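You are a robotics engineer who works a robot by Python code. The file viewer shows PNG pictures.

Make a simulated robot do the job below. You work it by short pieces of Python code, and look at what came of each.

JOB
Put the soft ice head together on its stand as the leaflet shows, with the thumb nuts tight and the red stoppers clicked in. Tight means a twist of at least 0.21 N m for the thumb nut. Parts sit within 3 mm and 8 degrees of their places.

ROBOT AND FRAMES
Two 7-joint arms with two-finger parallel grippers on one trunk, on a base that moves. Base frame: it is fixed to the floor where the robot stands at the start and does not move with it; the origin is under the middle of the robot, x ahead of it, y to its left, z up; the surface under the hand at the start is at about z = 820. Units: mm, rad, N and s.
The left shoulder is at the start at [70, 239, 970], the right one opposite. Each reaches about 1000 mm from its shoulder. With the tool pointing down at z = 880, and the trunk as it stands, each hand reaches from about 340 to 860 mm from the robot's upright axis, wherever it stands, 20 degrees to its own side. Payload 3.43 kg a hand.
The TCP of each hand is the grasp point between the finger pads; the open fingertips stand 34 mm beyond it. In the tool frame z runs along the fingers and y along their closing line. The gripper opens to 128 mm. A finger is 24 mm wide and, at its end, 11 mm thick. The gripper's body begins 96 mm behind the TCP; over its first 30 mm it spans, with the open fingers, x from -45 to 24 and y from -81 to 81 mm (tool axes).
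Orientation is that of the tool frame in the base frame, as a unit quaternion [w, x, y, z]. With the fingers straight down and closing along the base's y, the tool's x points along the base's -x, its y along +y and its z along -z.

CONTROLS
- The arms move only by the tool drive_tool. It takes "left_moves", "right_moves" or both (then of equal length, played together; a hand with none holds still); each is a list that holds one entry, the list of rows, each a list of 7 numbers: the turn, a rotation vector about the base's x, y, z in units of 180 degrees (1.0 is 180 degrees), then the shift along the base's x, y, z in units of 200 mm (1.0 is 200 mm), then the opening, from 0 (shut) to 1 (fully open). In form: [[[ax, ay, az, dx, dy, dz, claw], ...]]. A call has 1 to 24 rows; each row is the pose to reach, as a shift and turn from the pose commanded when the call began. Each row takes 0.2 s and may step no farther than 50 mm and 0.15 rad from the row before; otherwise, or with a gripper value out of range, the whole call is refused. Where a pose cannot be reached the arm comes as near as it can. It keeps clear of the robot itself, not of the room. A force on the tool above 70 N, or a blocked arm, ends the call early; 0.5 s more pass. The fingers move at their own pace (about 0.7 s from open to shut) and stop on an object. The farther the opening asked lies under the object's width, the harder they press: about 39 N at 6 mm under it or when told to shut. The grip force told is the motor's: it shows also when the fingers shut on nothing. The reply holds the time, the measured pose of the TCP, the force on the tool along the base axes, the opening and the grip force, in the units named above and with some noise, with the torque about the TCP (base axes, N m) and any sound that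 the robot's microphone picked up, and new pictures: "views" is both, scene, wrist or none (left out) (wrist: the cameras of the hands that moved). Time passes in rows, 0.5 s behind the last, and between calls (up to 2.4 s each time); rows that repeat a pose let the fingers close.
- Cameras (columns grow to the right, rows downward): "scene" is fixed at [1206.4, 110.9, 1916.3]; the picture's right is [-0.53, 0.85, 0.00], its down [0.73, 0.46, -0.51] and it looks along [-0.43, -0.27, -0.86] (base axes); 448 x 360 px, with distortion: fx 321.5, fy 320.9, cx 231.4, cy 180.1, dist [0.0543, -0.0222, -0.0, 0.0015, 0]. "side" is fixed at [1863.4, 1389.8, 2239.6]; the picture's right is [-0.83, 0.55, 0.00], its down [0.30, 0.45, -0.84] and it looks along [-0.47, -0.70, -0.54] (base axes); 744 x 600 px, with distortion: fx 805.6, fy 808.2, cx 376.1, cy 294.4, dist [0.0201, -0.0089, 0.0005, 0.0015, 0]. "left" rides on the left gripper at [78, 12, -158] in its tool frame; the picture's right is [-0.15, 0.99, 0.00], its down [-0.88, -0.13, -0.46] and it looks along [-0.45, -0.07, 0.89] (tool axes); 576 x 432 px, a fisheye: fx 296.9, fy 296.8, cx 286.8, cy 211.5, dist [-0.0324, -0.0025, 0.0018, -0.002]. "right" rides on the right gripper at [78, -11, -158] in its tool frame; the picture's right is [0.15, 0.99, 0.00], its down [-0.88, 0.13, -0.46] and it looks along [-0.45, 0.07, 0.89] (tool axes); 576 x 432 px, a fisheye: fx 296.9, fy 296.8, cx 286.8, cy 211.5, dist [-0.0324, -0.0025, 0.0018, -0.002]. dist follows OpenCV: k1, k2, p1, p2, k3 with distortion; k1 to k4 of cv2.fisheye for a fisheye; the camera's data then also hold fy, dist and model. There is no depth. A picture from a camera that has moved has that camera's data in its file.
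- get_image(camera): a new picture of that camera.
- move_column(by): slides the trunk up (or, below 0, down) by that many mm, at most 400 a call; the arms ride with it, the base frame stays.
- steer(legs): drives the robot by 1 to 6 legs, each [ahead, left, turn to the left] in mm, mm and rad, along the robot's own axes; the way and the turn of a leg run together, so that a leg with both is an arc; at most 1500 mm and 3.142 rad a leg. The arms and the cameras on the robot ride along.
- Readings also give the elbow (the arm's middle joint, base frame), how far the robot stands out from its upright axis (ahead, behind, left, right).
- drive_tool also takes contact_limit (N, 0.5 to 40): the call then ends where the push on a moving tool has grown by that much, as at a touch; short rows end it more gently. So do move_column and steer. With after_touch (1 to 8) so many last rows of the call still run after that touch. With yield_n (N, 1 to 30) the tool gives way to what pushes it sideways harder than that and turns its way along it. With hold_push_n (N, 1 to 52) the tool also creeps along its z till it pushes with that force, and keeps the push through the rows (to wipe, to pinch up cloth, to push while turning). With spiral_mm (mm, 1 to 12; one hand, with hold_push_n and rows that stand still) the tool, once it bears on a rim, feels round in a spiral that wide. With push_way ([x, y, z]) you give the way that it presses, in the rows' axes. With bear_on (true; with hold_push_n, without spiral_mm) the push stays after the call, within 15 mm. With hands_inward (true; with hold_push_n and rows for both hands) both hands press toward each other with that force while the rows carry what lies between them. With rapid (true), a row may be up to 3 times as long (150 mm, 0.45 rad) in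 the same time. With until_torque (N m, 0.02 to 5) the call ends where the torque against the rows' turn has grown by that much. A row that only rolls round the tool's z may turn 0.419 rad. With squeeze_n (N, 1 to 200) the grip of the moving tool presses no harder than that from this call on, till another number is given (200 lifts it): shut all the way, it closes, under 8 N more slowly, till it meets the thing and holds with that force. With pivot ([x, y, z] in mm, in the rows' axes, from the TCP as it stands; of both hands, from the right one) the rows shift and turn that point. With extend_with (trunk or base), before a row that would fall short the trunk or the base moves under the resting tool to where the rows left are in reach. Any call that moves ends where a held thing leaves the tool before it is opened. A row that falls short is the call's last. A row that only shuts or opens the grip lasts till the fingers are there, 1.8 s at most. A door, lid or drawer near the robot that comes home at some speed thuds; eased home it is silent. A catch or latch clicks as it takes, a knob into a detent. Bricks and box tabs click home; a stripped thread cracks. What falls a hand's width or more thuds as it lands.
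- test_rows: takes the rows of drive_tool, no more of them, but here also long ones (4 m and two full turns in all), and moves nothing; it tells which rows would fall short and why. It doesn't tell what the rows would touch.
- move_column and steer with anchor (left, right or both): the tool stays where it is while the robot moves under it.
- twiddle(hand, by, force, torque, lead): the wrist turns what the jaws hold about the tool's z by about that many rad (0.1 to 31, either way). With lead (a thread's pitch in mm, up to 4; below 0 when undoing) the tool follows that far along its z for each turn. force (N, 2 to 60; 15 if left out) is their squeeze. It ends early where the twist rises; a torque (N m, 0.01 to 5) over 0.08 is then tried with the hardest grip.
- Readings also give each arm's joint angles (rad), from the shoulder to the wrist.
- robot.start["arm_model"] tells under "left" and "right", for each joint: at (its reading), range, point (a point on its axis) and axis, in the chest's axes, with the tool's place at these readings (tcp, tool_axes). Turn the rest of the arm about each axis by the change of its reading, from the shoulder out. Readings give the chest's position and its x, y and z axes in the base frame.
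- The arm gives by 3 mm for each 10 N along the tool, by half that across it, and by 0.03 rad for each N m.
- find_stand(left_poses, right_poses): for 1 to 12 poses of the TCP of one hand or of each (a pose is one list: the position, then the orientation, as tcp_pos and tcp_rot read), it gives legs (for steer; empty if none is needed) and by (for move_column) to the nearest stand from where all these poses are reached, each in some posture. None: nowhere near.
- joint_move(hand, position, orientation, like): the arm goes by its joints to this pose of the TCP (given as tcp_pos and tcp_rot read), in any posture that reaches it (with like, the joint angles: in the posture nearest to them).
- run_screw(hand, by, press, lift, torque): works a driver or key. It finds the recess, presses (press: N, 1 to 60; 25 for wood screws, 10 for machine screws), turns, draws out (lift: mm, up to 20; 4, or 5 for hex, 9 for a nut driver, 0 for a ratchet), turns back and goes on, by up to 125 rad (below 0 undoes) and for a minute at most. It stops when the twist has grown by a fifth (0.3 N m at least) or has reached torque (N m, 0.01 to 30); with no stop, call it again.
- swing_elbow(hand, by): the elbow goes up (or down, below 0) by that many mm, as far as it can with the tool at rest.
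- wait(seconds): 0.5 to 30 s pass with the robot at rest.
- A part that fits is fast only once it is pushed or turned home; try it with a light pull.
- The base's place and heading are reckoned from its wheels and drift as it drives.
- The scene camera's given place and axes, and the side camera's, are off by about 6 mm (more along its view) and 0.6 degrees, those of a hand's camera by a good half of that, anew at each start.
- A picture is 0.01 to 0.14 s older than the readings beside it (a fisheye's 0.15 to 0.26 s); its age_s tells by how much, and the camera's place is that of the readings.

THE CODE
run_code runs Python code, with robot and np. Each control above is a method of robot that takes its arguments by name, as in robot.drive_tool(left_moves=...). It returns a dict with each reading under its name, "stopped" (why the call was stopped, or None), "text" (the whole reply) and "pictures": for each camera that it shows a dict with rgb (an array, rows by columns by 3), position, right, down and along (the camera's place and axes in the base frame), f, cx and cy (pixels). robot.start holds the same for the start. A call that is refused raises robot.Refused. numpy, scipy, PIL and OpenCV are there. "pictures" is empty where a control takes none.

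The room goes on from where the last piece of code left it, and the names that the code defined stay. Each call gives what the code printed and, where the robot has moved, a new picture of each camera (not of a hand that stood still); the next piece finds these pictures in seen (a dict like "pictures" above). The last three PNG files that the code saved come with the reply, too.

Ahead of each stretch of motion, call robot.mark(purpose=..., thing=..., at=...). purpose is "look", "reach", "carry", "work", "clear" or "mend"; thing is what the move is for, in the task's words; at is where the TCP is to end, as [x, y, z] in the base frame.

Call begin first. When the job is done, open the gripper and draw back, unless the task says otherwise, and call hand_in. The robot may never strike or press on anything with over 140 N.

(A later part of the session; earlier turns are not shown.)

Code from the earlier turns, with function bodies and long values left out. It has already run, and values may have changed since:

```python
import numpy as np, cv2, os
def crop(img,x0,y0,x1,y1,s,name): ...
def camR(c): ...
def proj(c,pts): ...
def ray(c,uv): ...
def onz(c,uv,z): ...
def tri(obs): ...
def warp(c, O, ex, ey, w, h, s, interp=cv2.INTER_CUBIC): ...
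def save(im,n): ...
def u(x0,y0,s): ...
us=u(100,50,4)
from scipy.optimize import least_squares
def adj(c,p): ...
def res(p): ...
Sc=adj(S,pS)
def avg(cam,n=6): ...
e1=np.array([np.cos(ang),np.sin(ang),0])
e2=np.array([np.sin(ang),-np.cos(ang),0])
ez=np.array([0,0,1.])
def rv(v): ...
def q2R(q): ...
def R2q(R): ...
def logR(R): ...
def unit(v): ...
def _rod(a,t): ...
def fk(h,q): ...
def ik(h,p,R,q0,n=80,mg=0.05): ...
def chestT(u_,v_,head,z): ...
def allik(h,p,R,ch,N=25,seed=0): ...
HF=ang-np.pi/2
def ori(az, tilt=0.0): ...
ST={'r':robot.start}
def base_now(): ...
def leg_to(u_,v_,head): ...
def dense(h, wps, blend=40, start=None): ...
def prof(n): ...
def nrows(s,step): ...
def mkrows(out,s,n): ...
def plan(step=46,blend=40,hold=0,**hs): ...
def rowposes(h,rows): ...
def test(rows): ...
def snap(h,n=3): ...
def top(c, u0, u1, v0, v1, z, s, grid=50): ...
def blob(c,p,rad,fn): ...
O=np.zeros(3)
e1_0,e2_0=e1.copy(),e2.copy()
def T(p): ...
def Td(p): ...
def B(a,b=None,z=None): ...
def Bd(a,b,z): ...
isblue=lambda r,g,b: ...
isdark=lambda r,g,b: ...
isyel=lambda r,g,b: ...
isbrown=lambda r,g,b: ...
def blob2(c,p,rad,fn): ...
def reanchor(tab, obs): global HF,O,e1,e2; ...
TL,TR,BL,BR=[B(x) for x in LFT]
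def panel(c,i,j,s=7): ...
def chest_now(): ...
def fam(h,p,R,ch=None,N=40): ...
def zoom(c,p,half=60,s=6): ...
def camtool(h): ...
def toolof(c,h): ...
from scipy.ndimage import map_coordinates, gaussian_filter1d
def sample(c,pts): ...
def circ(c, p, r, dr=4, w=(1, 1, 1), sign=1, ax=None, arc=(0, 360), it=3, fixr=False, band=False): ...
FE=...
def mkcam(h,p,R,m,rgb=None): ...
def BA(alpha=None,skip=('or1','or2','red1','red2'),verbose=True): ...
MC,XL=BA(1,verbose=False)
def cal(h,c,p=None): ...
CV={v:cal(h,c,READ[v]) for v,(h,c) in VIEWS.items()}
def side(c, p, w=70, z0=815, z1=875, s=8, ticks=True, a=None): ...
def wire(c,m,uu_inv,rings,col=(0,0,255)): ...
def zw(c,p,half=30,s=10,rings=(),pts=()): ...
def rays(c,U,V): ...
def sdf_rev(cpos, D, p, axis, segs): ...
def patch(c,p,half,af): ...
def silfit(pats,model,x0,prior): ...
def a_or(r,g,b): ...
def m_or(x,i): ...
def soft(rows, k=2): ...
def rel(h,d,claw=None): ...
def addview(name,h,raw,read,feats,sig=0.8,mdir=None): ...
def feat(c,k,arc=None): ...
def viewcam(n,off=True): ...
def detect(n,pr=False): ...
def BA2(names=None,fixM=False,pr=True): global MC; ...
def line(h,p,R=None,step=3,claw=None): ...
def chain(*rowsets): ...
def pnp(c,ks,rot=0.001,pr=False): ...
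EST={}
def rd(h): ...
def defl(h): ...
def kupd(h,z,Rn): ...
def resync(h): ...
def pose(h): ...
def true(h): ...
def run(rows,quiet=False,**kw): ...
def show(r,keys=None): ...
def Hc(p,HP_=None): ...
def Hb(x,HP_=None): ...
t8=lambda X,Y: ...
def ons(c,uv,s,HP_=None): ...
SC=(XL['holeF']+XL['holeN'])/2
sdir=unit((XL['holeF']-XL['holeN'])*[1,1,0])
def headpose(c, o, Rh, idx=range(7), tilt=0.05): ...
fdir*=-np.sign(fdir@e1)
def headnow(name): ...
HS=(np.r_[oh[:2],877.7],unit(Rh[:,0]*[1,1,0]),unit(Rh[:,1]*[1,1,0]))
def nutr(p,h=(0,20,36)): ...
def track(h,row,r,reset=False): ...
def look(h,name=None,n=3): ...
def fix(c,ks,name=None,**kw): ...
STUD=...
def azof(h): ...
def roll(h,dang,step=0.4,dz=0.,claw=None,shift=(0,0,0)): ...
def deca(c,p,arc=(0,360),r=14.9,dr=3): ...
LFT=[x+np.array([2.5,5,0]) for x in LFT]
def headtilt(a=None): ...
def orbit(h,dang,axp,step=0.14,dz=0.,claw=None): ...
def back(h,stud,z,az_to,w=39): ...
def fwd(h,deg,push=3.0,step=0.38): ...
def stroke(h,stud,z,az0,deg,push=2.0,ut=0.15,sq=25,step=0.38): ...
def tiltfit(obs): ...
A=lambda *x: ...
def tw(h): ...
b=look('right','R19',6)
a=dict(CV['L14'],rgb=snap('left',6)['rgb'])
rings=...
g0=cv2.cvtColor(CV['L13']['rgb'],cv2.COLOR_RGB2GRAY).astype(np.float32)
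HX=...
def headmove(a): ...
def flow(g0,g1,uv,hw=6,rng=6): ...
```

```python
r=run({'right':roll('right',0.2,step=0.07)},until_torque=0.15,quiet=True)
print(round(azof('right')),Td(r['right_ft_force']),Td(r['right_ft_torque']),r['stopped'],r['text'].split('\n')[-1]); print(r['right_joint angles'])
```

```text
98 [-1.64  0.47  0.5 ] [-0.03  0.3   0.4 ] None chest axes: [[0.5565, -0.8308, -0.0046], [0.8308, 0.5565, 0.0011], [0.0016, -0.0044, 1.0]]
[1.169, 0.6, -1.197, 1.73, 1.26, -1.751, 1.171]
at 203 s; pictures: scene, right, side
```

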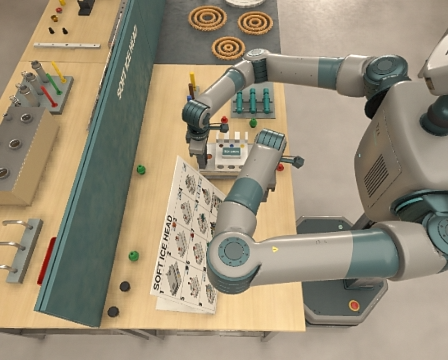

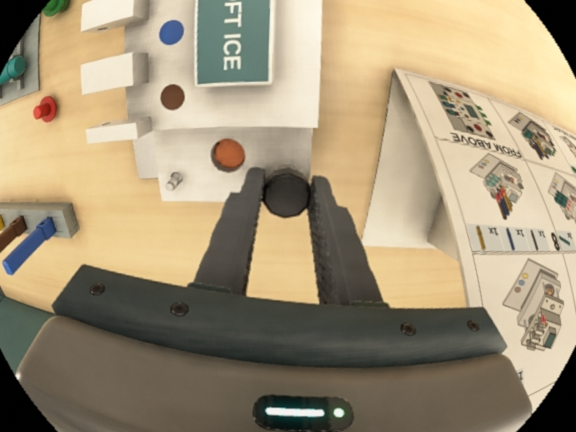

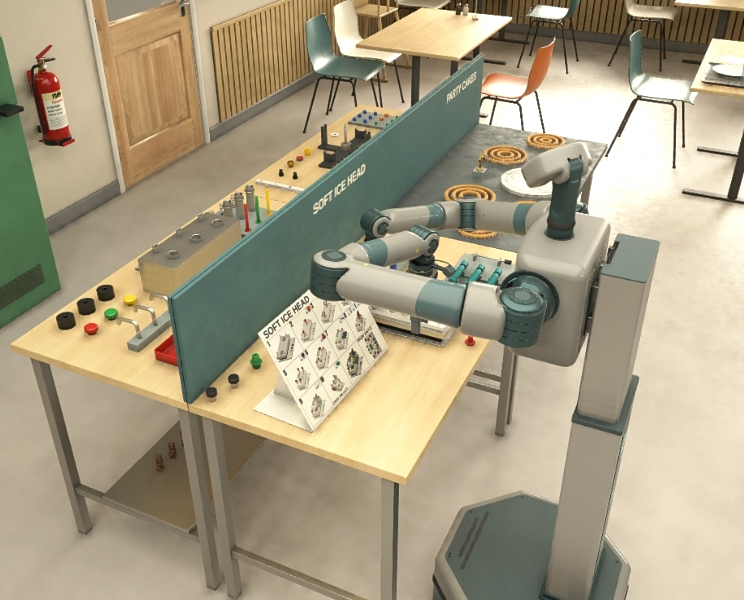

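```python
b=look('right'); p,R=b['tool']; y=deca(b,p+R@[0,0,19],(0,190)); print(azof('right'),(azof('right')+90-y[1])%36,R.T@(y[0]-p),y[2])
robot.mark(purpose='clear',thing='thumb nut',at=B(330,640,1020).tolist())
run({'right':[rel('right',(0,0,0),44)]},quiet=True)
pR=T(pose('right')[0])
rows=plan(hold=3,blend=25,right=[(B(pR[0],pR[1],1015),None,46),(B(330,640,1025),ori(10),46)]); test(rows)
r=run(rows)
b=fix(look('right'),['brown','blue'],'R20',pr=True)
```

```text
97.77169876235567 2.7375690471311316 [ 0.59  0.11 19.  ] 15.243811992509125
17 rows; every row is in reach
t 206.9 stopped: None
right: T=[ 329.9  640.1 1026.4] F=[-0.2 -0.  -1.2] M=[0.02 0.01 0.  ] w=45.7 g=0.1 q=[1.372, 0.841, -1.281, 1.826, 1.471, -1.737, -0.433] el=[  79.  415. 1211.]
  est {'right': [330.0, 640.1, 1025.7]}
   brown [291.86 593.58 825.45] 12.6 0.08
   blue [292.   553.62 825.63] 12.6 0.07
pnp shift [ 1.68 -0.39 -0.1 ] rot [0. 0. 0.] res 0.03 tool [ 331.25  639.92 1025.56]
at 207 s; pictures: scene, right, side
```

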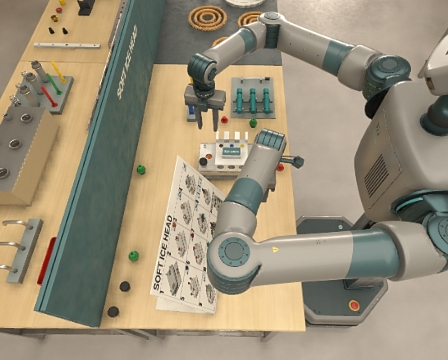

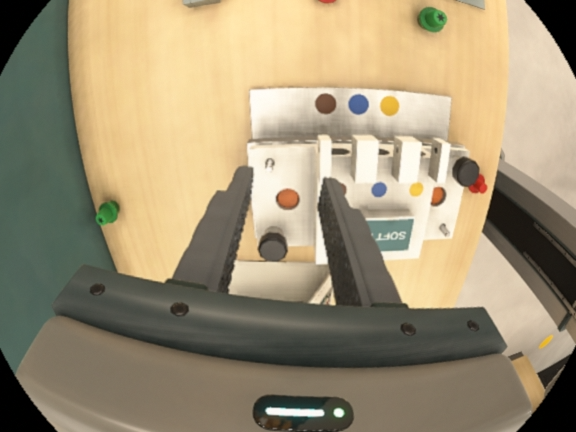

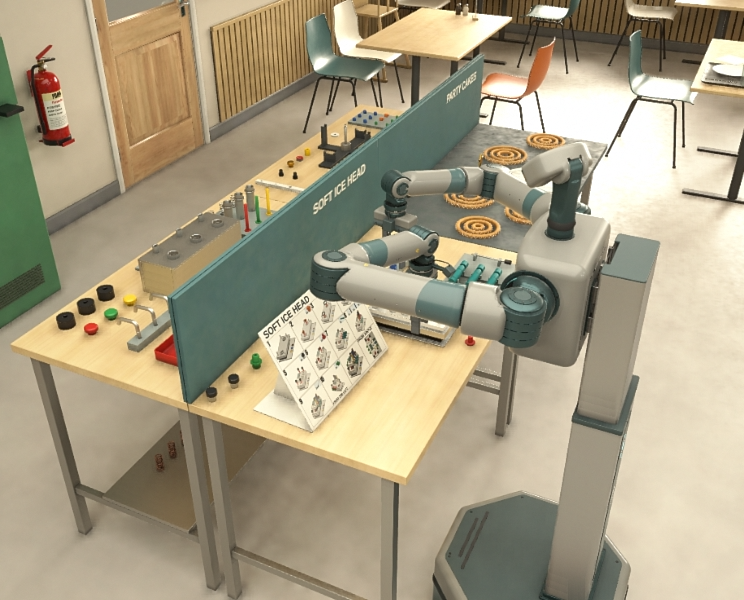

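```python
def nutz(c,k):
    s=STUD[k]; d=T(s)-T(c['position']); a0=np.degrees(np.arctan2(d[1],d[0])); out=[]
    for z in (920,924):
        y=deca(c,s*[1,1,0]+z*ez,(a0-75,a0+75)); out.append((T(y[0])-T(s))[:2]@unit(d[:2]))
    return round(920+4*out[0]/(out[0]-out[1]),2),round(y[2],2),round(y[1],1)
b=CV['R20']
for k in ('fn','rf'): print(k,nutz(b,k))
print('fn earlier',nutz(CV['R13'],'fn'),nutz(CV['L14'],'fn'))
y=deca(CV['R16'],B(433.6,819.1,852.5),(-100,100))
save(np.hstack([zw(b,STUD[k]+10*ez,25,12,rings=[(STUD[k]+14.3*ez,15)]) for k in ('fn','rf')]),'a.png')
# far parts, seen from above earlier
for v in ('LB',):
    c=CV[v]
    for nm,p,rr,w in (('nutB',(871,886,853),15,(1,1,1)),('greenB',(778,872,845),17,(1,0,0))):
        x=circ(c,B(p),rr,dr=6,w=w); print(nm,T(x[0]),x[1:])
print('nutA',T(onz(dict(Sc,position=Sc['position']),us(53,1047),853)@np.eye(3)) if 0 else [(onz(Sc,q,853)@e1_0,onz(Sc,q,853)@e2_0) for q in (us(53,1047),us(99,946),us(254,485))])
```

```text
fn (np.float64(921.44), np.float64(14.7), np.float64(9.2))
rf (np.float64(921.92), np.float64(14.97), np.float64(3.6))
fn earlier (np.float64(921.65), np.float64(14.77), np.float64(3.7)) (np.float64(922.46), np.float64(14.59), np.float64(9.6))
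nutB [868.34 885.19 853.  ] (np.float64(15.976231444236493), np.float64(0.682046943428813))
greenB [767.67 877.31 845.  ] (np.float64(16.9733216952538), np.float64(0.6700577378018622))
nutA [(np.float64(946.18889697338), np.float64(906.9284268228945)), (np.float64(871.0667295882552), np.float64(885.9256732705333)), (np.float64(433.9365978671297), np.float64(815.9582909457226))]
at 207 s; pictures: a.png
```

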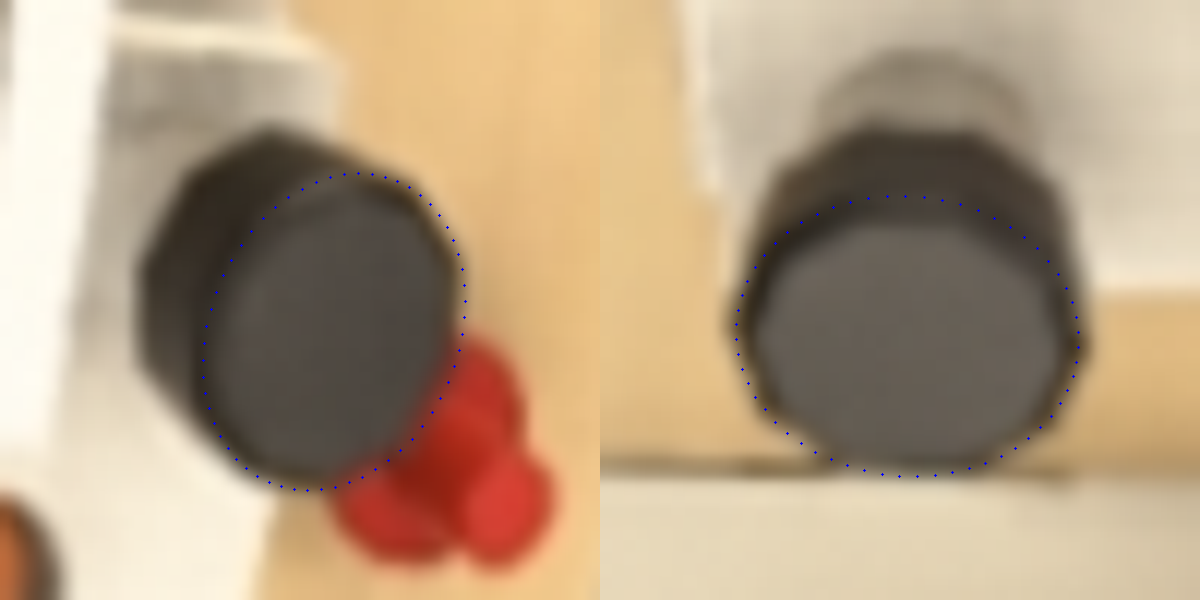

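```python
for k in ('dy','db'): print(k,T(feat(b,k)[0]),T(XL[k]))
def stash(): return dict(XL={k:T(v) for k,v in XL.items()},STUD={k:T(v) for k,v in STUD.items()},HS=(T(HS[0]),Td(HS[1]),Td(HS[2])),SC=T(SC),f=Td(fdir),s=Td(sdir))
def unstash(S_):
    global HS,SC,fdir,sdir,TL,TR,BL,BR
    for k,v in S_['XL'].items(): XL[k]=B(v)
    for k,v in S_['STUD'].items(): STUD[k]=B(v)
    HS=(B(S_['HS'][0]),Bd(*S_['HS'][1]),Bd(*S_['HS'][2])); SC=B(S_['SC']); fdir=Bd(*S_['f']); sdir=Bd(*S_['s']); TL,TR,BL,BR=[B(x) for x in LFT]
STASH=stash(); FRAME1=(O.copy(),e1.copy(),e2.copy())
robot.mark(purpose='reach',thing='thumb nuts behind the leaflet',at=B(437,548,1180).tolist())
r=show(robot.move_column(by=170))
lg=leg_to(570,160,HF-np.radians(15)); print(lg)
r=show(robot.steer(legs=[lg])); print(T([*base_now()[:2],0]),np.degrees(base_now()[2]-HF))
for h in ('left','right'): resync(h)
a=look('left','L20');b=look('right','R21')
save(np.vstack([top(c,100,1000,330,950,825,1.3) for c in (a,b)]),'a.png')
```

```text
dy [362.98 513.02 925.7 ] [363.57 512.71 925.7 ]
db [362.84 552.97 925.7 ] [363.36 552.7  925.7 ]
t 209.7 stopped: None
left: T=[ 589.7  449.4 1180.1] F=[0.6 1.4 0.5] M=[0.02 0.02 0.03] w=49.0 g=0.1 q=[1.655, 0.213, -1.702, 2.168, -1.566, 1.426, -1.194] el=[ 913.  536. 1462.]
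right: T=[ 329.8  640.7 1195.6] F=[-0.4 -0.4  0.4] M=[ 0.05  0.01 -0.02] w=45.7 g=0.2 q=[1.374, 0.843, -1.288, 1.827, 1.473, -1.731, -0.431] el=[  77.  417. 1380.]
[124.39520121039729, -32.16713206094531, -0.25992334748512014]
t 211.7 stopped: None
left: T=[ 435.6  547.  1181. ] F=[-0.8  0.6 -0.5] M=[-0.02  0.03  0.04] w=49.0 g=0.0 q=[1.655, 0.215, -1.702, 2.166, -1.564, 1.426, -1.196] el=[ 728.  715. 1465.]
right: T=[ 134.   663.9 1193.6] F=[ 1.1 -0.5  0.2] M=[-0.02  0.02  0.  ] w=45.7 g=0.0 q=[1.375, 0.843, -1.286, 1.827, 1.475, -1.733, -0.433] el=[ -50.  382. 1384.]
[568.84 157.63   0.  ] -15.233574983644012
at 212 s; pictures: scene, right, left, side, a.png
```

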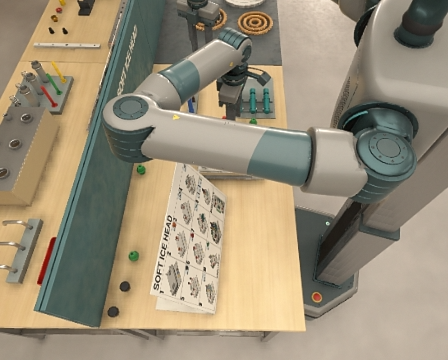

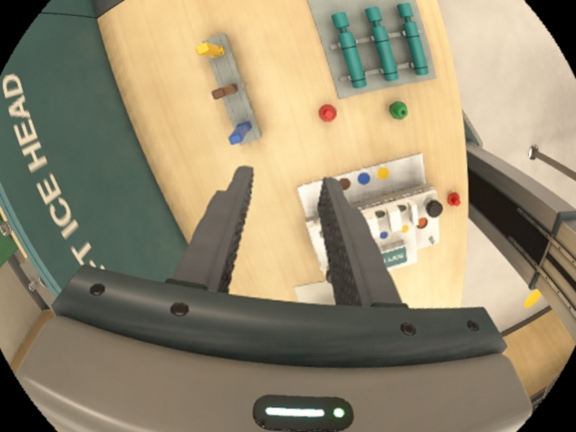

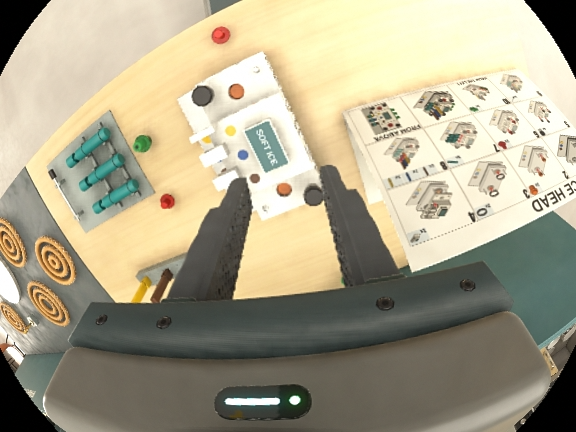

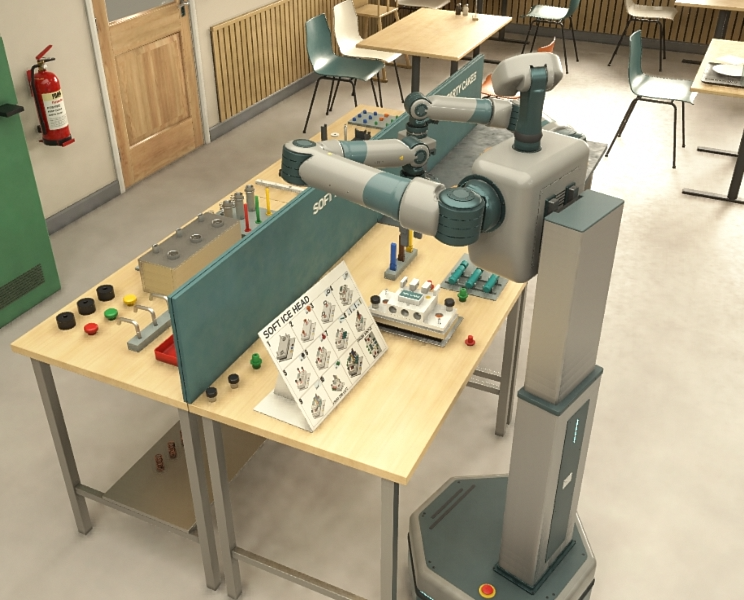

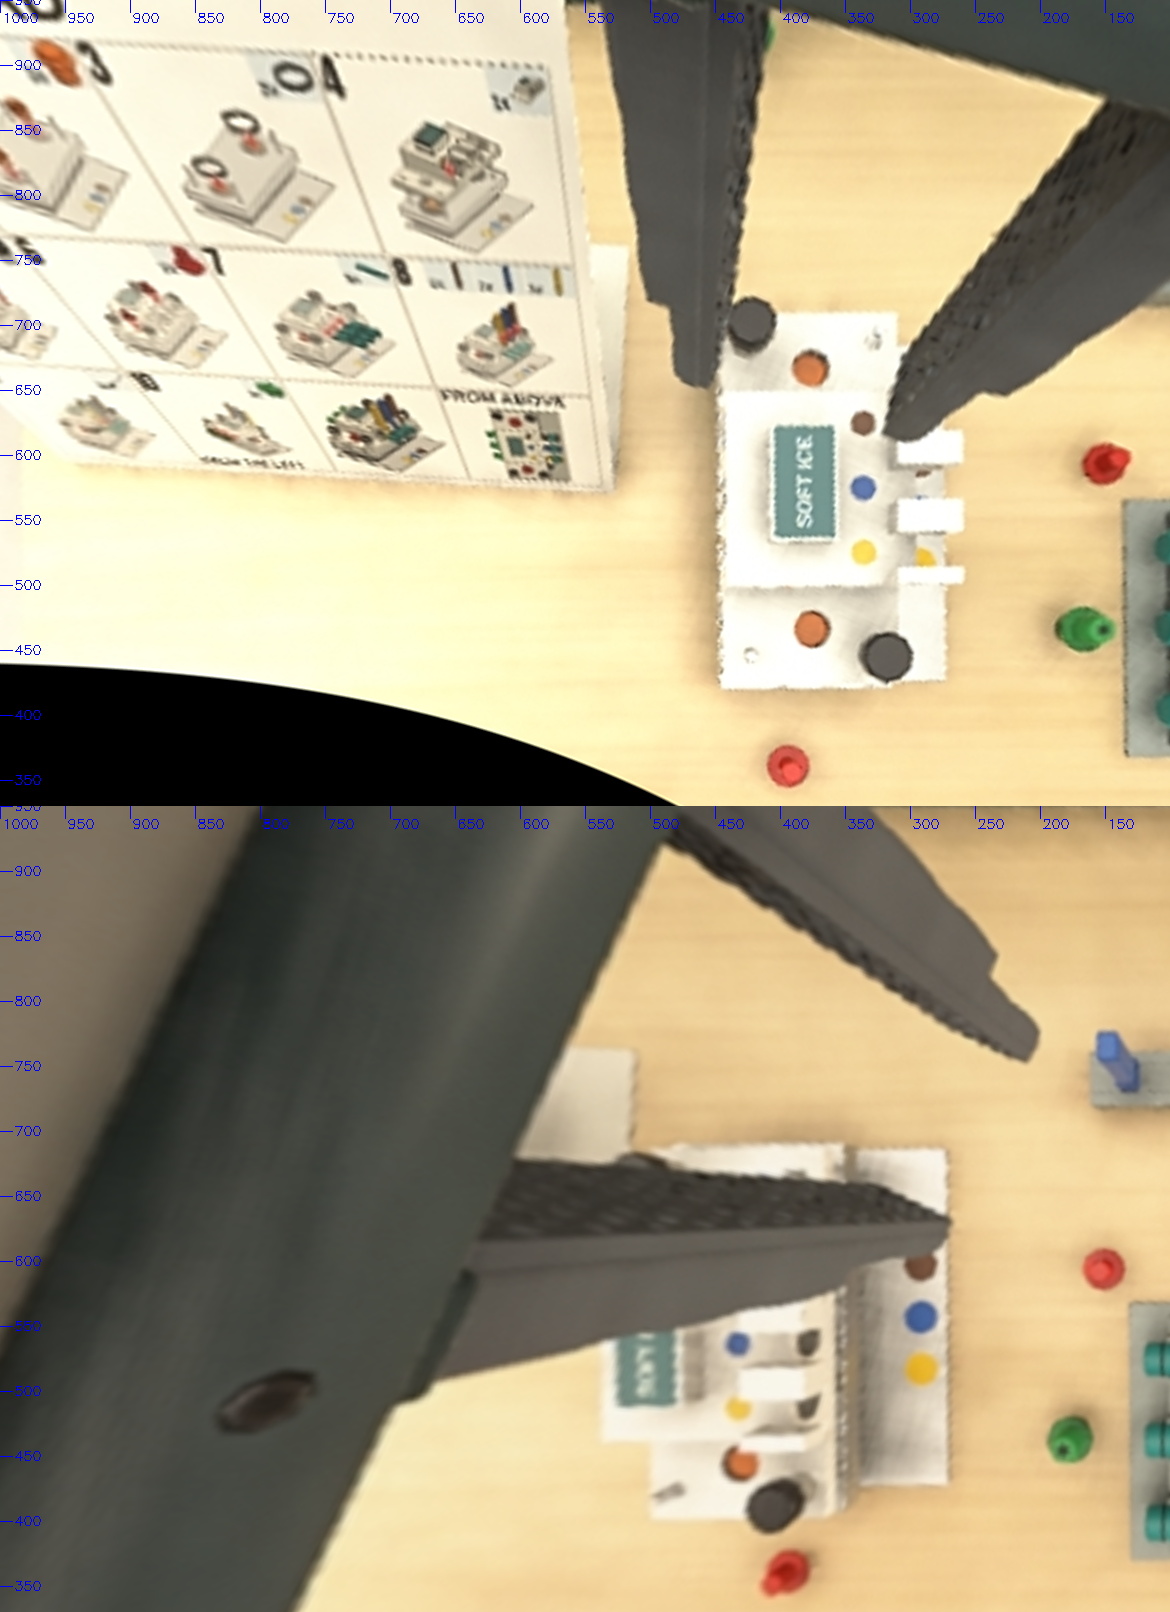

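```python
tab=[];obs=[]
STASH['XL']['dy']=A(363.0,513.0,925.7);STASH['XL']['db']=A(362.85,553.0,925.7);STASH['XL']['dn']=A(362.7,593.0,925.7); unstash(STASH)
for c,k in ((b,'blue'),(b,'yellow'),(a,'dy'),(a,'db'),(a,'dn')):
    x=circ(c,XL[k]+Bd(0,3,0),FE[k][1],**FE[k][2]); print(k,T(x[0])-STASH['XL'][k],x[1:]); tab.append(STASH['XL'][k]); obs.append(x[0])
for k,z in (('fn',921.4),('rf',921.9)):
    y=deca(a,STUD[k]*[1,1,0]+z*ez+Bd(0,3,0),(100,280) if k=='fn' else (20,170)); print(k,T(y[0])-T(STUD[k]),y[1:]); tab.append(np.r_[STASH['STUD'][k][:2],z]); obs.append(y[0])
print([np.round(T(circ(c,B(148.5,591,825),16,dr=4,w=(0,1,0),arc=ar)[0]),1) for c,ar in ((b,(0,360)),)],T(circ(CV['R8'],B(148.5,588,825),16,dr=4,w=(0,1,0),arc=(-180,0))[0]))
a_old=np.degrees(np.arctan2(e1[1],e1[0])); reanchor(tab,obs); unstash(STASH); print(np.degrees(np.arctan2(e1[1],e1[0]))-a_old)
nB=A(870,886,853); nA=A(945.5,907,853)
rows=plan(hold=2,blend=[70,50],left=[(B(700,700,1185),ori(90)),(B(870,872,1170),ori(90)),(B(870,880,985),ori(90))]); test(rows)
for p,R in [(B(870,886,872),ori(90)),(B(945.5,907,872),ori(90,6))]: fam('left',p,R)
```

```text
blue [-2.2   3.89  0.  ] (np.float64(12.346367993956639), np.float64(0.16230546116147782))
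yellow [-2.89  3.96  0.  ] (np.float64(11.888612543401138), np.float64(0.09553138821804019))
dy [-1.1   2.96  0.  ] (np.float64(7.636983024365515), np.float64(0.09304185045625868))
db [-0.67  2.89  0.  ] (np.float64(7.637146939941943), np.float64(0.1277444970989543))
dn [-0.34  2.77  0.  ] (np.float64(7.543272326149664), np.float64(0.14843146018282427))
fn [-1.47  3.15 13.9 ] (np.float64(8.87928277326759), np.float64(14.86355643256839), np.float64(0.11846059978780499))
rf [ 0.05  1.74 14.4 ] (np.float64(2.455472457878514), np.float64(15.158064406828414), np.float64(0.1893824861900626))
[array([151.1, 594.1, 825. ])] [151.32 587.74 825.  ]
angle 34.51053811905411 O [  9.85 -27.86   0.  ] res [[-1.0, 0.2], [-1.3, 0.2], [0.5, 0.1], [0.5, -0.0], [0.4, -0.1], [0.9, 0.1], [-0.0, -0.4]]
0.667504408710677
19 rows; every row is in reach
    0.85 [ 0.9   0.86 -1.32  1.15  1.28 -1.16  0.57] [1008.  613. 1252.]
    0.34 [ 1.35  0.79 -2.23  1.15 -1.34  0.77 -2.56] [ 975.  669. 1345.]
    1.02 [ 0.92  0.94 -1.39  1.08  1.34 -0.99  0.45] [1036.  600. 1270.]
    0.42 [1.15 0.02 1.84 1.08 1.95 1.1  2.16] [ 717.  678. 1249.]
at 212 s; pictures: scene, side
```

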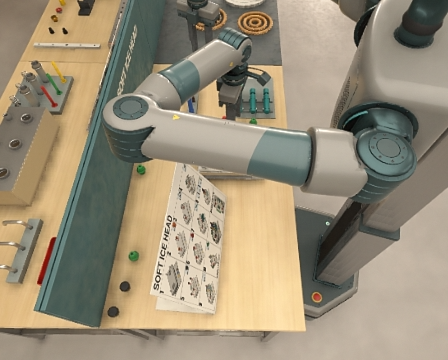

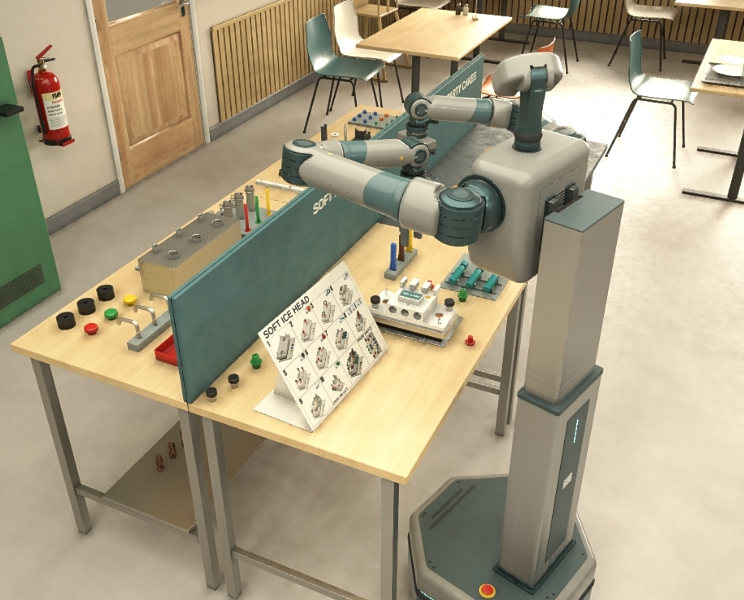

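```python
def grasp(p,R,d=19.): return np.array(p)-R[:,2]*d   # TCP that puts point p at d mm beyond it
RB_=ori(90,4); gB=grasp(B(870,886,852.5),RB_)
robot.mark(purpose='reach',thing='thumb nut',at=gB.tolist())
rows=plan(hold=3,blend=[90,40],left=[(B(700,690,1185),ori(90,2)),(B(870,876,1175),RB_),(B(870,880,965),RB_,46)]); test(rows)
r=run(rows)
a=look('left','L21')
save(top(a,720,1020,760,980,852.5,4,20),'a.png'); save(top(a,720,1020,760,980,820,4,20),'b.png')
```

```text
21 rows; every row is in reach
t 216.8 stopped: None
left: T=[870.7 879.3 963.2] F=[-0.  -0.5 -0.2] M=[0. 0. 0.] w=46.0 g=0.0 q=[1.349, 1.009, -1.874, 1.461, -1.705, 1.019, -2.349] el=[1052.  623. 1364.]
  est {'left': [870.4, 879.6, 964.0]}
at 217 s; pictures: scene, left, side, a.png, b.png
```

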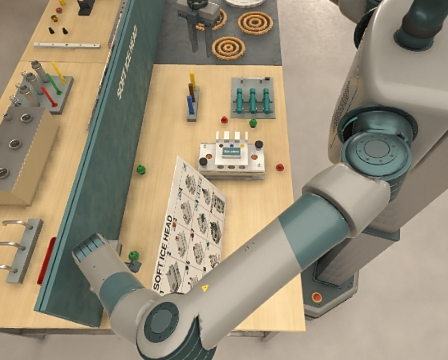

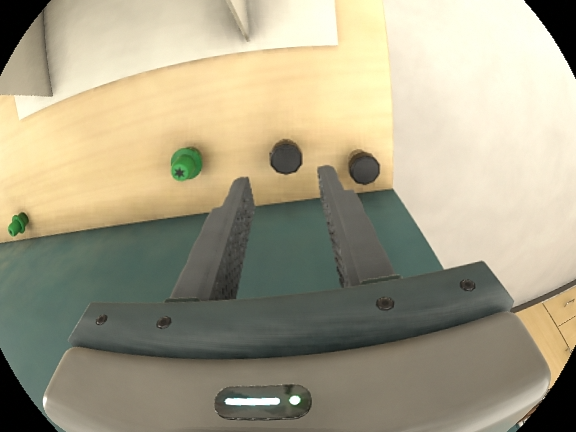

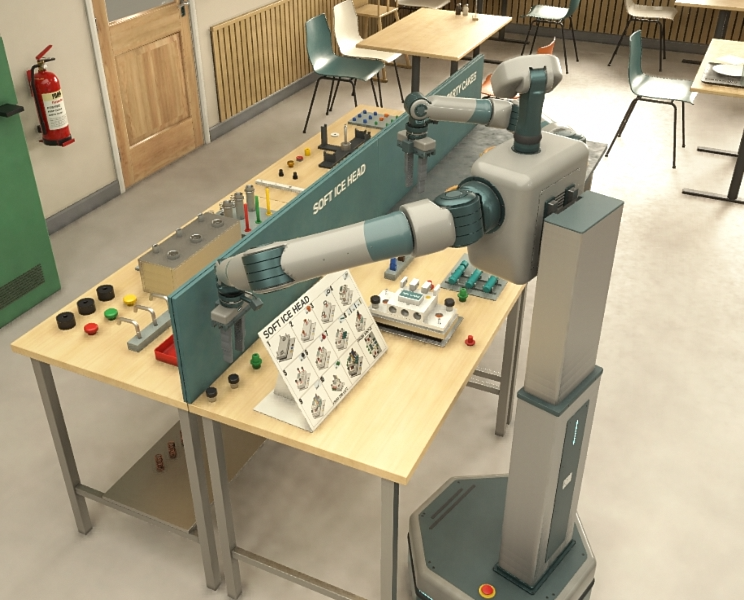

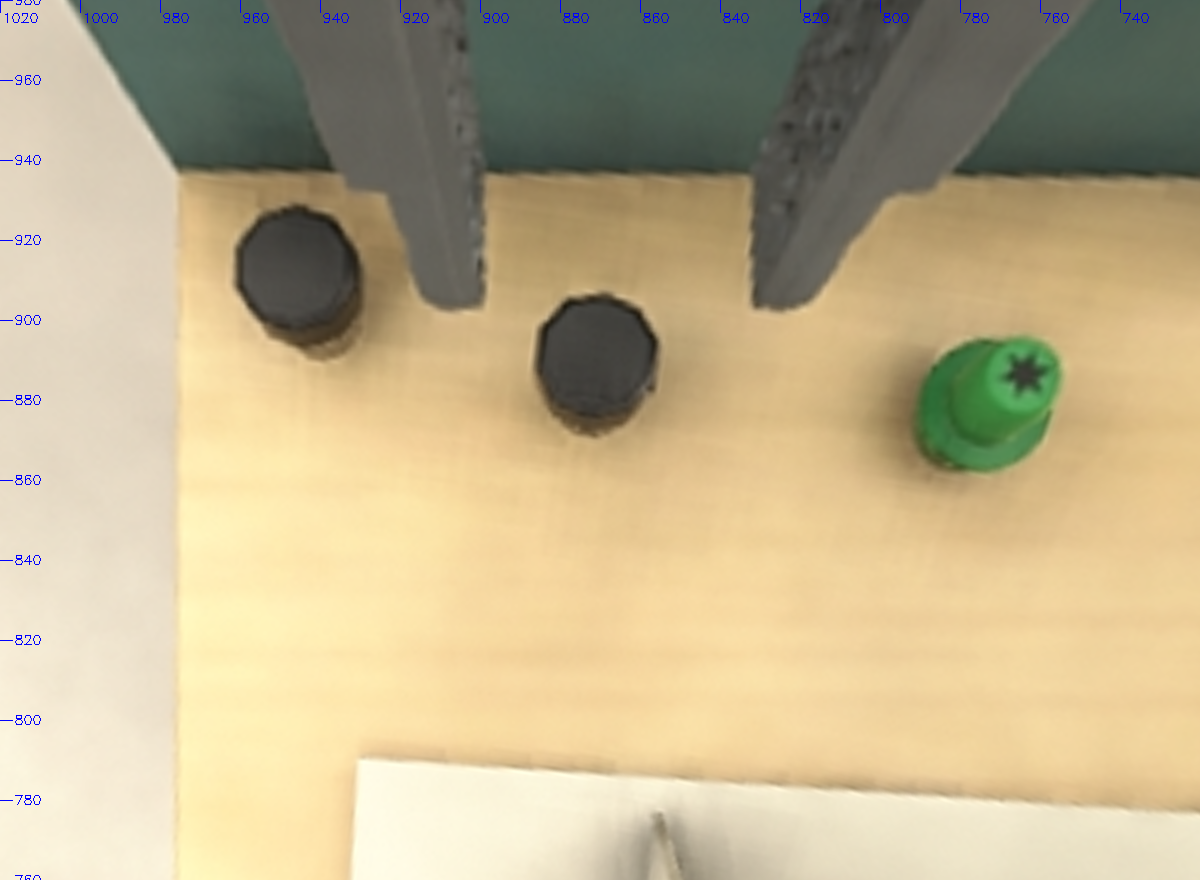

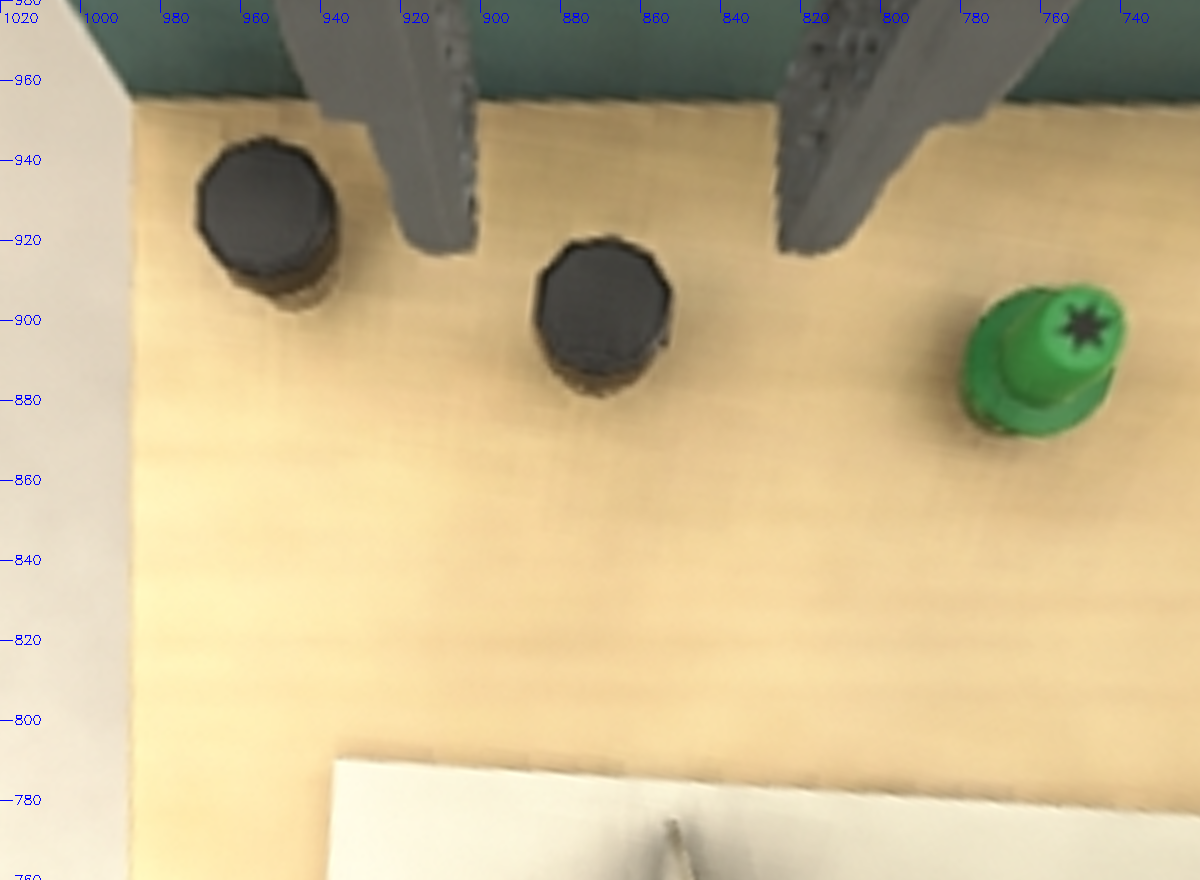

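```python
yB=deca(a,B(870.8,891,852.5),(-10,190)); yA=deca(a,B(946,912.5,852.5),(-40,150)); print(T(yB[0]),yB[1:],T(yA[0]),yA[1:])
def flat_az(ph,near): return near+((ph-90-near+18)%36-18)
azB=flat_az(yB[1],84); RB_=ori(azB,4); gB=grasp(yB[0],RB_); print(azB,flat_az(yA[1],84))
rows=soft(plan(step=28,blend=20,left=[(gB+35*ez,RB_,45),(gB,RB_,42)]),2); rows['left']+=[rows['left'][-1][:6]+[0.]]
r=run(rows,squeeze_n=200)
a=look('left'); p,R=a['tool']; y=deca(a,p+R@[0,0,19],(azB-100,azB+100)); offL=R.T@(y[0]-p); print(offL,y[1:],T(y[0]))
```

```text
[870.94 891.23 852.5 ] (np.float64(6.651606526066134), np.float64(15.139822507484887), np.float64(0.06880264248990287)) [946.23 913.14 852.5 ] (np.float64(1.0758177988234021), np.float64(15.127924664435357), np.float64(0.0923412253353133))
96.65160652606613 91.07581779882341
t 218.8 stopped: None
left: T=[872.3 888.3 873.9] F=[ 0.1 -0.   0.7] M=[-0.01  0.01  0.05] w=30.5 g=39.5 q=[1.192, 0.89, -1.881, 1.225, -1.658, 0.862, -2.562] el=[1015.  637. 1315.]
  est {'left': [871.5, 889.4, 872.3]}
[ 0.07  0.15 19.  ] (np.float64(7.165708866456086), np.float64(15.027273355047075), np.float64(0.09483625742104884)) [872.32 890.1  854.56]
at 219 s; pictures: scene, left, side
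```

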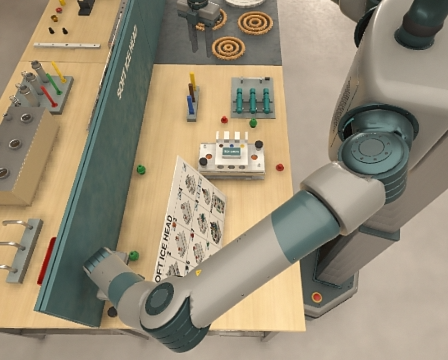

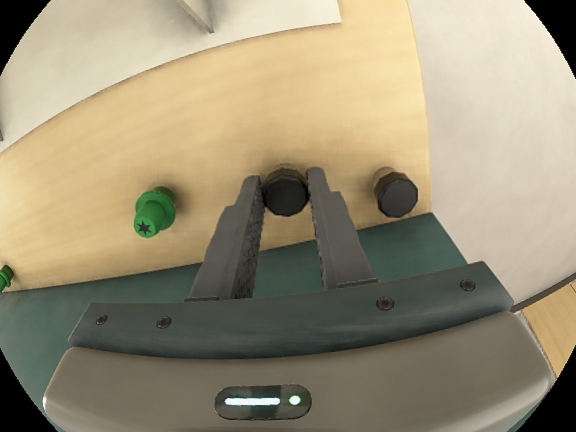

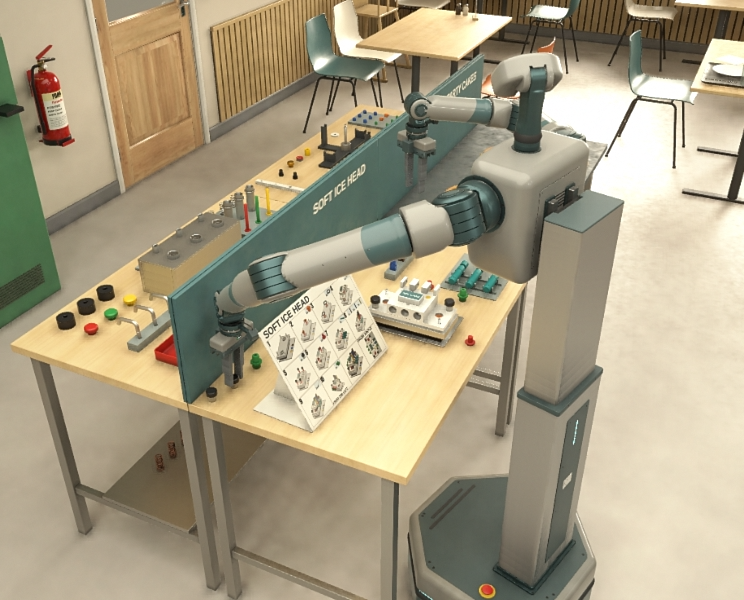

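```python
robot.mark(purpose='carry',thing='thumb nut',at=(STUD['rn']+37*ez).tolist())
Rp=ori(0,4); gp=lambda k,z,R=None:grasp(STUD[k]*[1,1,0]+z*ez,Rp if R is None else R)
rows=soft(plan(blend=[40,60,80,30],left=[(B(870,880,1000),None),(B(868,872,1180),None),(B(640,600,1180),ori(55,4)),(gp('rn',1010),Rp),(gp('rn',947),Rp)]),3); rows['left']+=rows['left'][-1:]*2; test(rows)
print([np.round(T(p)).astype(int).tolist() for p,R,c_ in rowposes('left',rows['left'])])
r=run(rows)
a=pnp(look('left'),['yellow','dy','db'],pr=True); print(Td(gp('rn',947)-a['tool'][0]),Td(gp('rn',947)-pose('left')[0]))
save(zw(a,STUD['rn'],50,6,pts=[STUD['rn'],STUD['rn']-18*ez]),'a.png')
```

```text
28 rows; every row is in reach
[[871, 888, 897], [871, 884, 941], [870, 881, 986], [870, 879, 1030], [869, 877, 1075], [869, 875, 1119], [861, 864, 1161], [836, 834, 1179], [808, 800, 1180], [779, 766, 1180], [751, 732, 1180], [722, 698, 1180], [694, 664, 1180], [664, 631, 1177], [633, 600, 1168], [602, 573, 1152], [572, 551, 1131], [543, 530, 1110], [513, 508, 1089], [484, 487, 1068], [454, 466, 1047], [431, 449, 1015], [429, 448, 982], [429, 448, 972], [429, 448, 968], [429, 448, 966], [429, 448, 966], [429, 448, 966]]
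t 226.1 stopped: None
left: T=[430.4 446.1 965.9] F=[-0.3  0.1  0. ] M=[-0.04  0.01  0.01] w=30.5 g=38.7 q=[1.164, 0.035, -1.911, 2.046, -2.049, 1.522, 0.805] el=[ 665.  663. 1254.]
  est {'left': [429.4, 446.5, 965.5]}
   yellow [297.39 512.88 825.75] 12.7 0.06
   dy [366.78 513.55 925.7 ] 7.9 0.03
   db [366.51 553.75 925.7 ] 7.9 0.06
pnp shift [-3.58  0.11 -1.47] rot [-0.03 -0.02  0.02] res 0.64 tool [426.58 446.26 964.3 ]
[2.88 1.71 1.65] [-0.25  1.6   0.35]
at 226 s; pictures: scene, left, side, a.png
```

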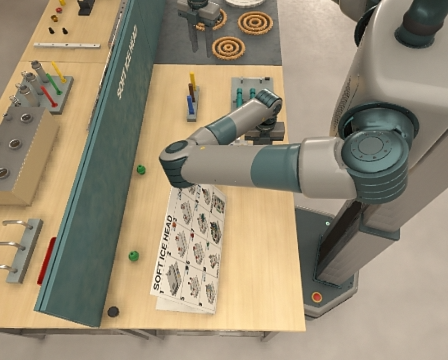

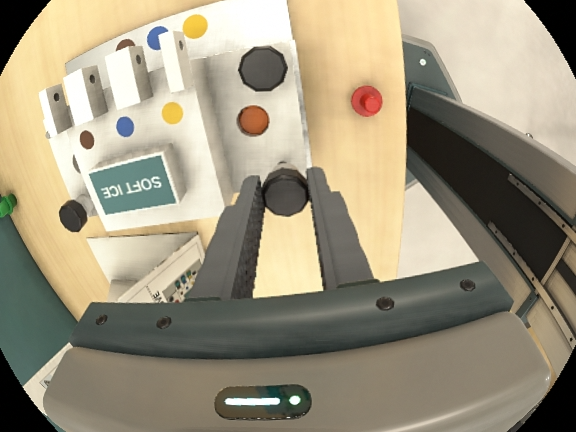

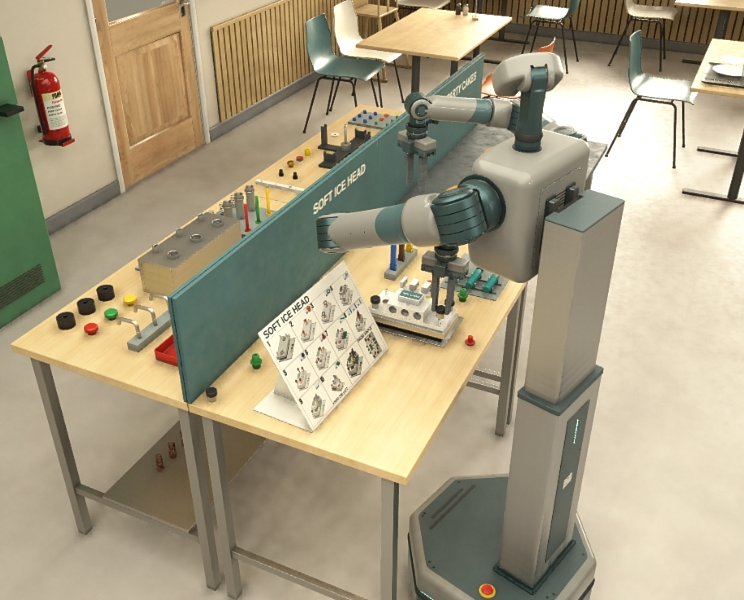

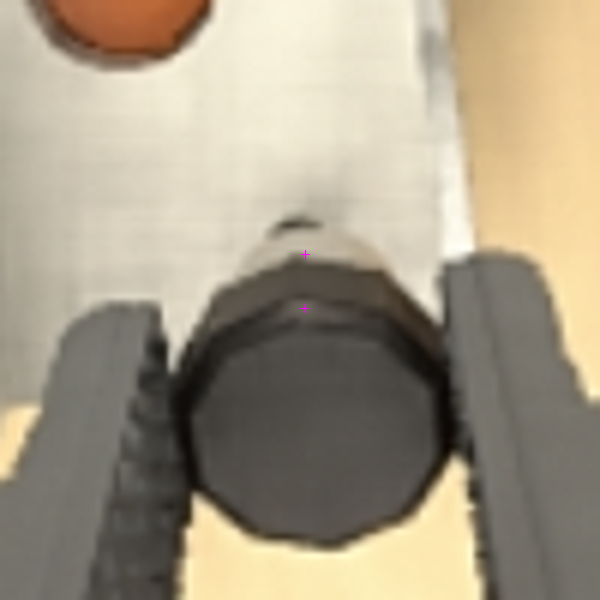

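```python
XL['fn']=STUD['fn']*[1,1,0]+921.4*ez; XL['rf']=STUD['rf']*[1,1,0]+921.9*ez; XL['hn']=Hb((0.3,-88,11.5),HS); XL['hf']=Hb((0.3,88.4,11.5),HS)
FE['hn']=(None,12.6,dict(dr=3,w=(0,0,1))); FE['hf']=FE['hn']
def feat(c,k,arc=None):
    if k in STUD:
        d=T(XL[k])-T(c['position']); a0=np.degrees(np.arctan2(d[1],d[0])); n=np.hypot(*d[:2])
        y=deca(c,XL[k],arc or ((a0-85,a0+85) if n>25 else (0,360))); return y[0],y[2],y[3]
    kw=dict(FE[k][2])
    if arc: kw['arc']=arc
    return circ(c,XL[k],FE[k][1],**kw)
a0_=look('left'); a=pnp(a0_,['yellow','dy','db'],rot=0.001); 
a=pnp(a,['yellow','dy','db','dn','fn','rf','hn'],rot=0.002,pr=True); print(Td(gp('rn',947)-a['tool'][0]))
for k in ['yellow','dy','db','dn','fn','rf','hn']: print(k,T(feat(a,k)[0])-T(XL[k]))
```

```text
pnp shift [-3.67  0.17 -1.52] rot [-0.03 -0.02  0.02] res 0.64 tool [426.59 446.27 964.28]
   yellow [294.   512.73 825.75] 12.7 0.06
   dy [363.02 513.1  925.7 ] 7.9 0.03
   db [362.78 553.01 925.7 ] 7.8 0.06
   dn [362.54 593.   925.7 ] 7.8 0.07
   fn [347.28 448.2  921.4 ] 15.1 0.05
   rf [430.01 659.44 921.9 ] 14.4 0.12
   hn [388.28 465.47 889.2 ] 12.7 0.1
pnp shift [-0.37 -0.57  0.54] rot [0.04 0.01 0.21] res 0.66 tool [426.22 445.7  964.82]
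[3.24 2.26 1.13]
yellow [ 0.08 -0.67  0.  ]
dy [-0.03 -0.06  0.  ]
db [ 0.02 -0.07  0.  ]
dn [ 0.08 -0.01  0.  ]
fn [0.18 0.05 0.  ]
rf [0.03 0.7  0.  ]
hn [-0.41  0.23  0.  ]
at 226 s; pictures: none, as the robot has not moved
```

```python
r=run({'left':[rel('left',(2.8,1.9,-k)) for k in (1.5,3.5,5.5,8,11,14,17,19,20.5,22,23.5)]},contact_limit=6)
LK=['dy','db','dn','fn','hn']
a=pnp(look('left'),LK,rot=0.002); print(Td(gp('rn',925.3)-a['tool'][0]))
```

```text
t 228.6 stopped: stopped in row 10 (left hand): the force on the tool changed by as much as was asked; the commanded pose now lies on the row's line, as far along as the tool got
left: T=[430.7 448.4 947.6] F=[-0.8 -2.1  0.3] M=[0.07 0.   0.01] w=30.5 g=39.2 q=[1.141, 0.045, -1.932, 2.014, -2.077, 1.496, 0.78] el=[ 673.  660. 1245.]
["stopped in row 10 (left hand): the force on the tool changed by as much as was asked; the commanded pose now lies on the row's line, as far along as the tool got"]
  est {'left': [430.7, 448.4, 947.6]}
pnp shift [-2.83 -0.04 -0.47] rot [0.11 0.07 0.14] res 0.32 tool [428.38 448.24 947.07]
[ 1.08 -0.27 -2.82]
at 229 s; pictures: scene, left, side
```

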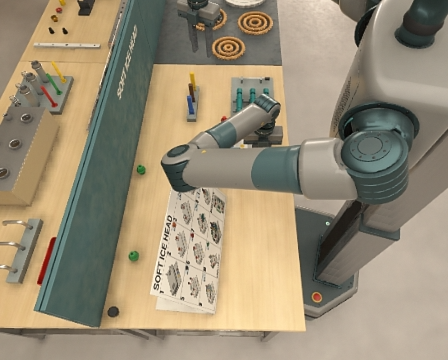

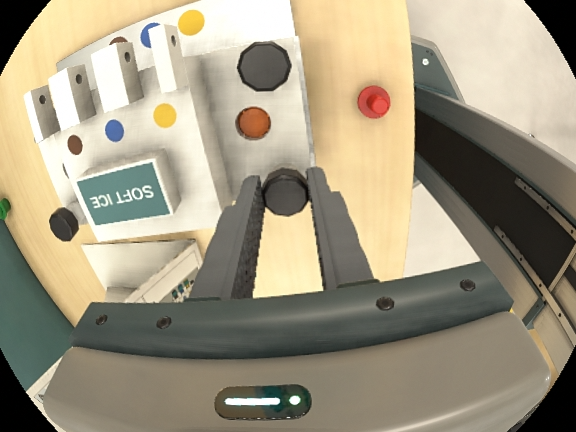

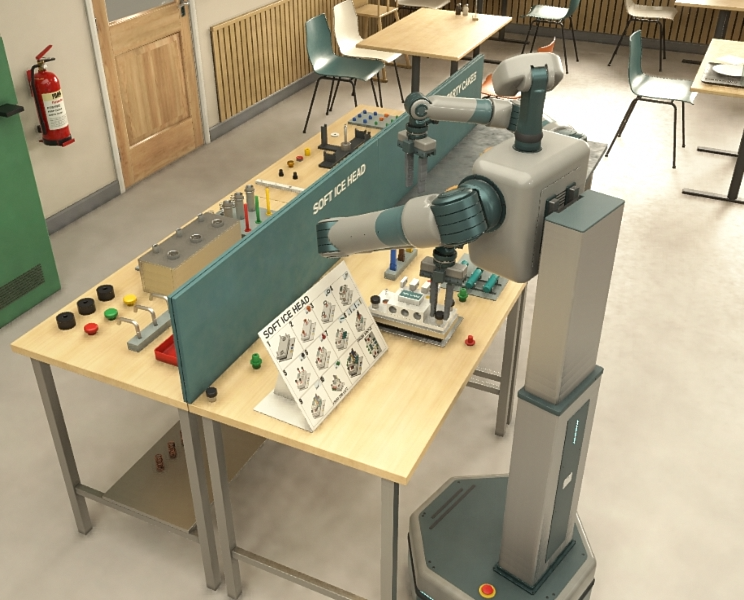

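```python
BIAS={'left':Bd(3.0,0.3,0.8),'right':np.zeros(3)}
def rd(h): r=ST['r']; return np.array(r[h+'_tcp_pos'],float)-BIAS[h],q2R(r[h+'_tcp_rot'])
def look(h,name=None,n=3):
    c=snap(h,n); p,R=toolof(c,h); p=p-BIAS[h]
    Rm=rv(0.5*logR(rd(h)[1]@R.T))@R
    pm=0.38*rd(h)[0]+0.32*p+0.3*true(h)
    cc=mkcam(h,pm,Rm,MC[h],c['rgb']); cc['raw']=c
    if not EST[h]['cam']: kupd(h,p-defl(h),2+(0.3*np.linalg.norm(defl(h)))**2); EST[h]['cam']=True
    if name: CV[name]=cc
    return cc
resync('left'); EST['left']['p']=a['tool'][0]+Bd(0.3,0.3,0)
robot.mark(purpose='work',thing='thumb nut',at=(STUD['rn']+34*ez).tolist())
run({'left':[rel('left',(0,0,0),40)]},quiet=True)
run(plan(step=44,left=[(STUD['rn']*[1,1,0]+944*ez,ori(-7),40)]),quiet=True)
def stroke(h,stud,z,az0,deg,push=2.0,ut=0.15,sq=25,step=0.38):
    r=run({h:back(h,stud,z,az0)},squeeze_n=sq,quiet=True)
    c=look(h,n=1); p,R=c['tool']; y=deca(c,p+R@[0,0,19],(az0-100,az0+100)); o=R.T@(y[0]-p)
    r=run({h:fwd(h,deg,push,step)},until_torque=ut,quiet=True)
    print('grip x',o[0].round(1),'apo',round(y[2],2),'az',round(azof(h)),'z',round(T(rd(h)[0])[2],1),'F',Td(r[h+'_ft_force']).round(1),'M',Td(r[h+'_ft_torque']).round(2),'w',r[h+'_gripper_width'],'el',T(r[h+'_elbow']).round(),r['stopped']); return r
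def azof(h):
    x=-pose(h)[1][:,0]; a=np.degrees(np.arctan2(x@e2,x@e1)); return a+360 if a<-140 else a
test({'left':back('left',STUD['rn'],944,-72)})
r=stroke('left',STUD['rn'],944,-72,252,push=2.5,ut=0.14)
```

```text
5 rows; every row is in reach
grip x -0.1 apo 15.54 az 180 z 942.7 F [1.  1.4 3. ] M [-0.06 -0.02  0.02] w 31.3 el [ 610.  679. 1356.] None
at 236 s; pictures: scene, left, side
```

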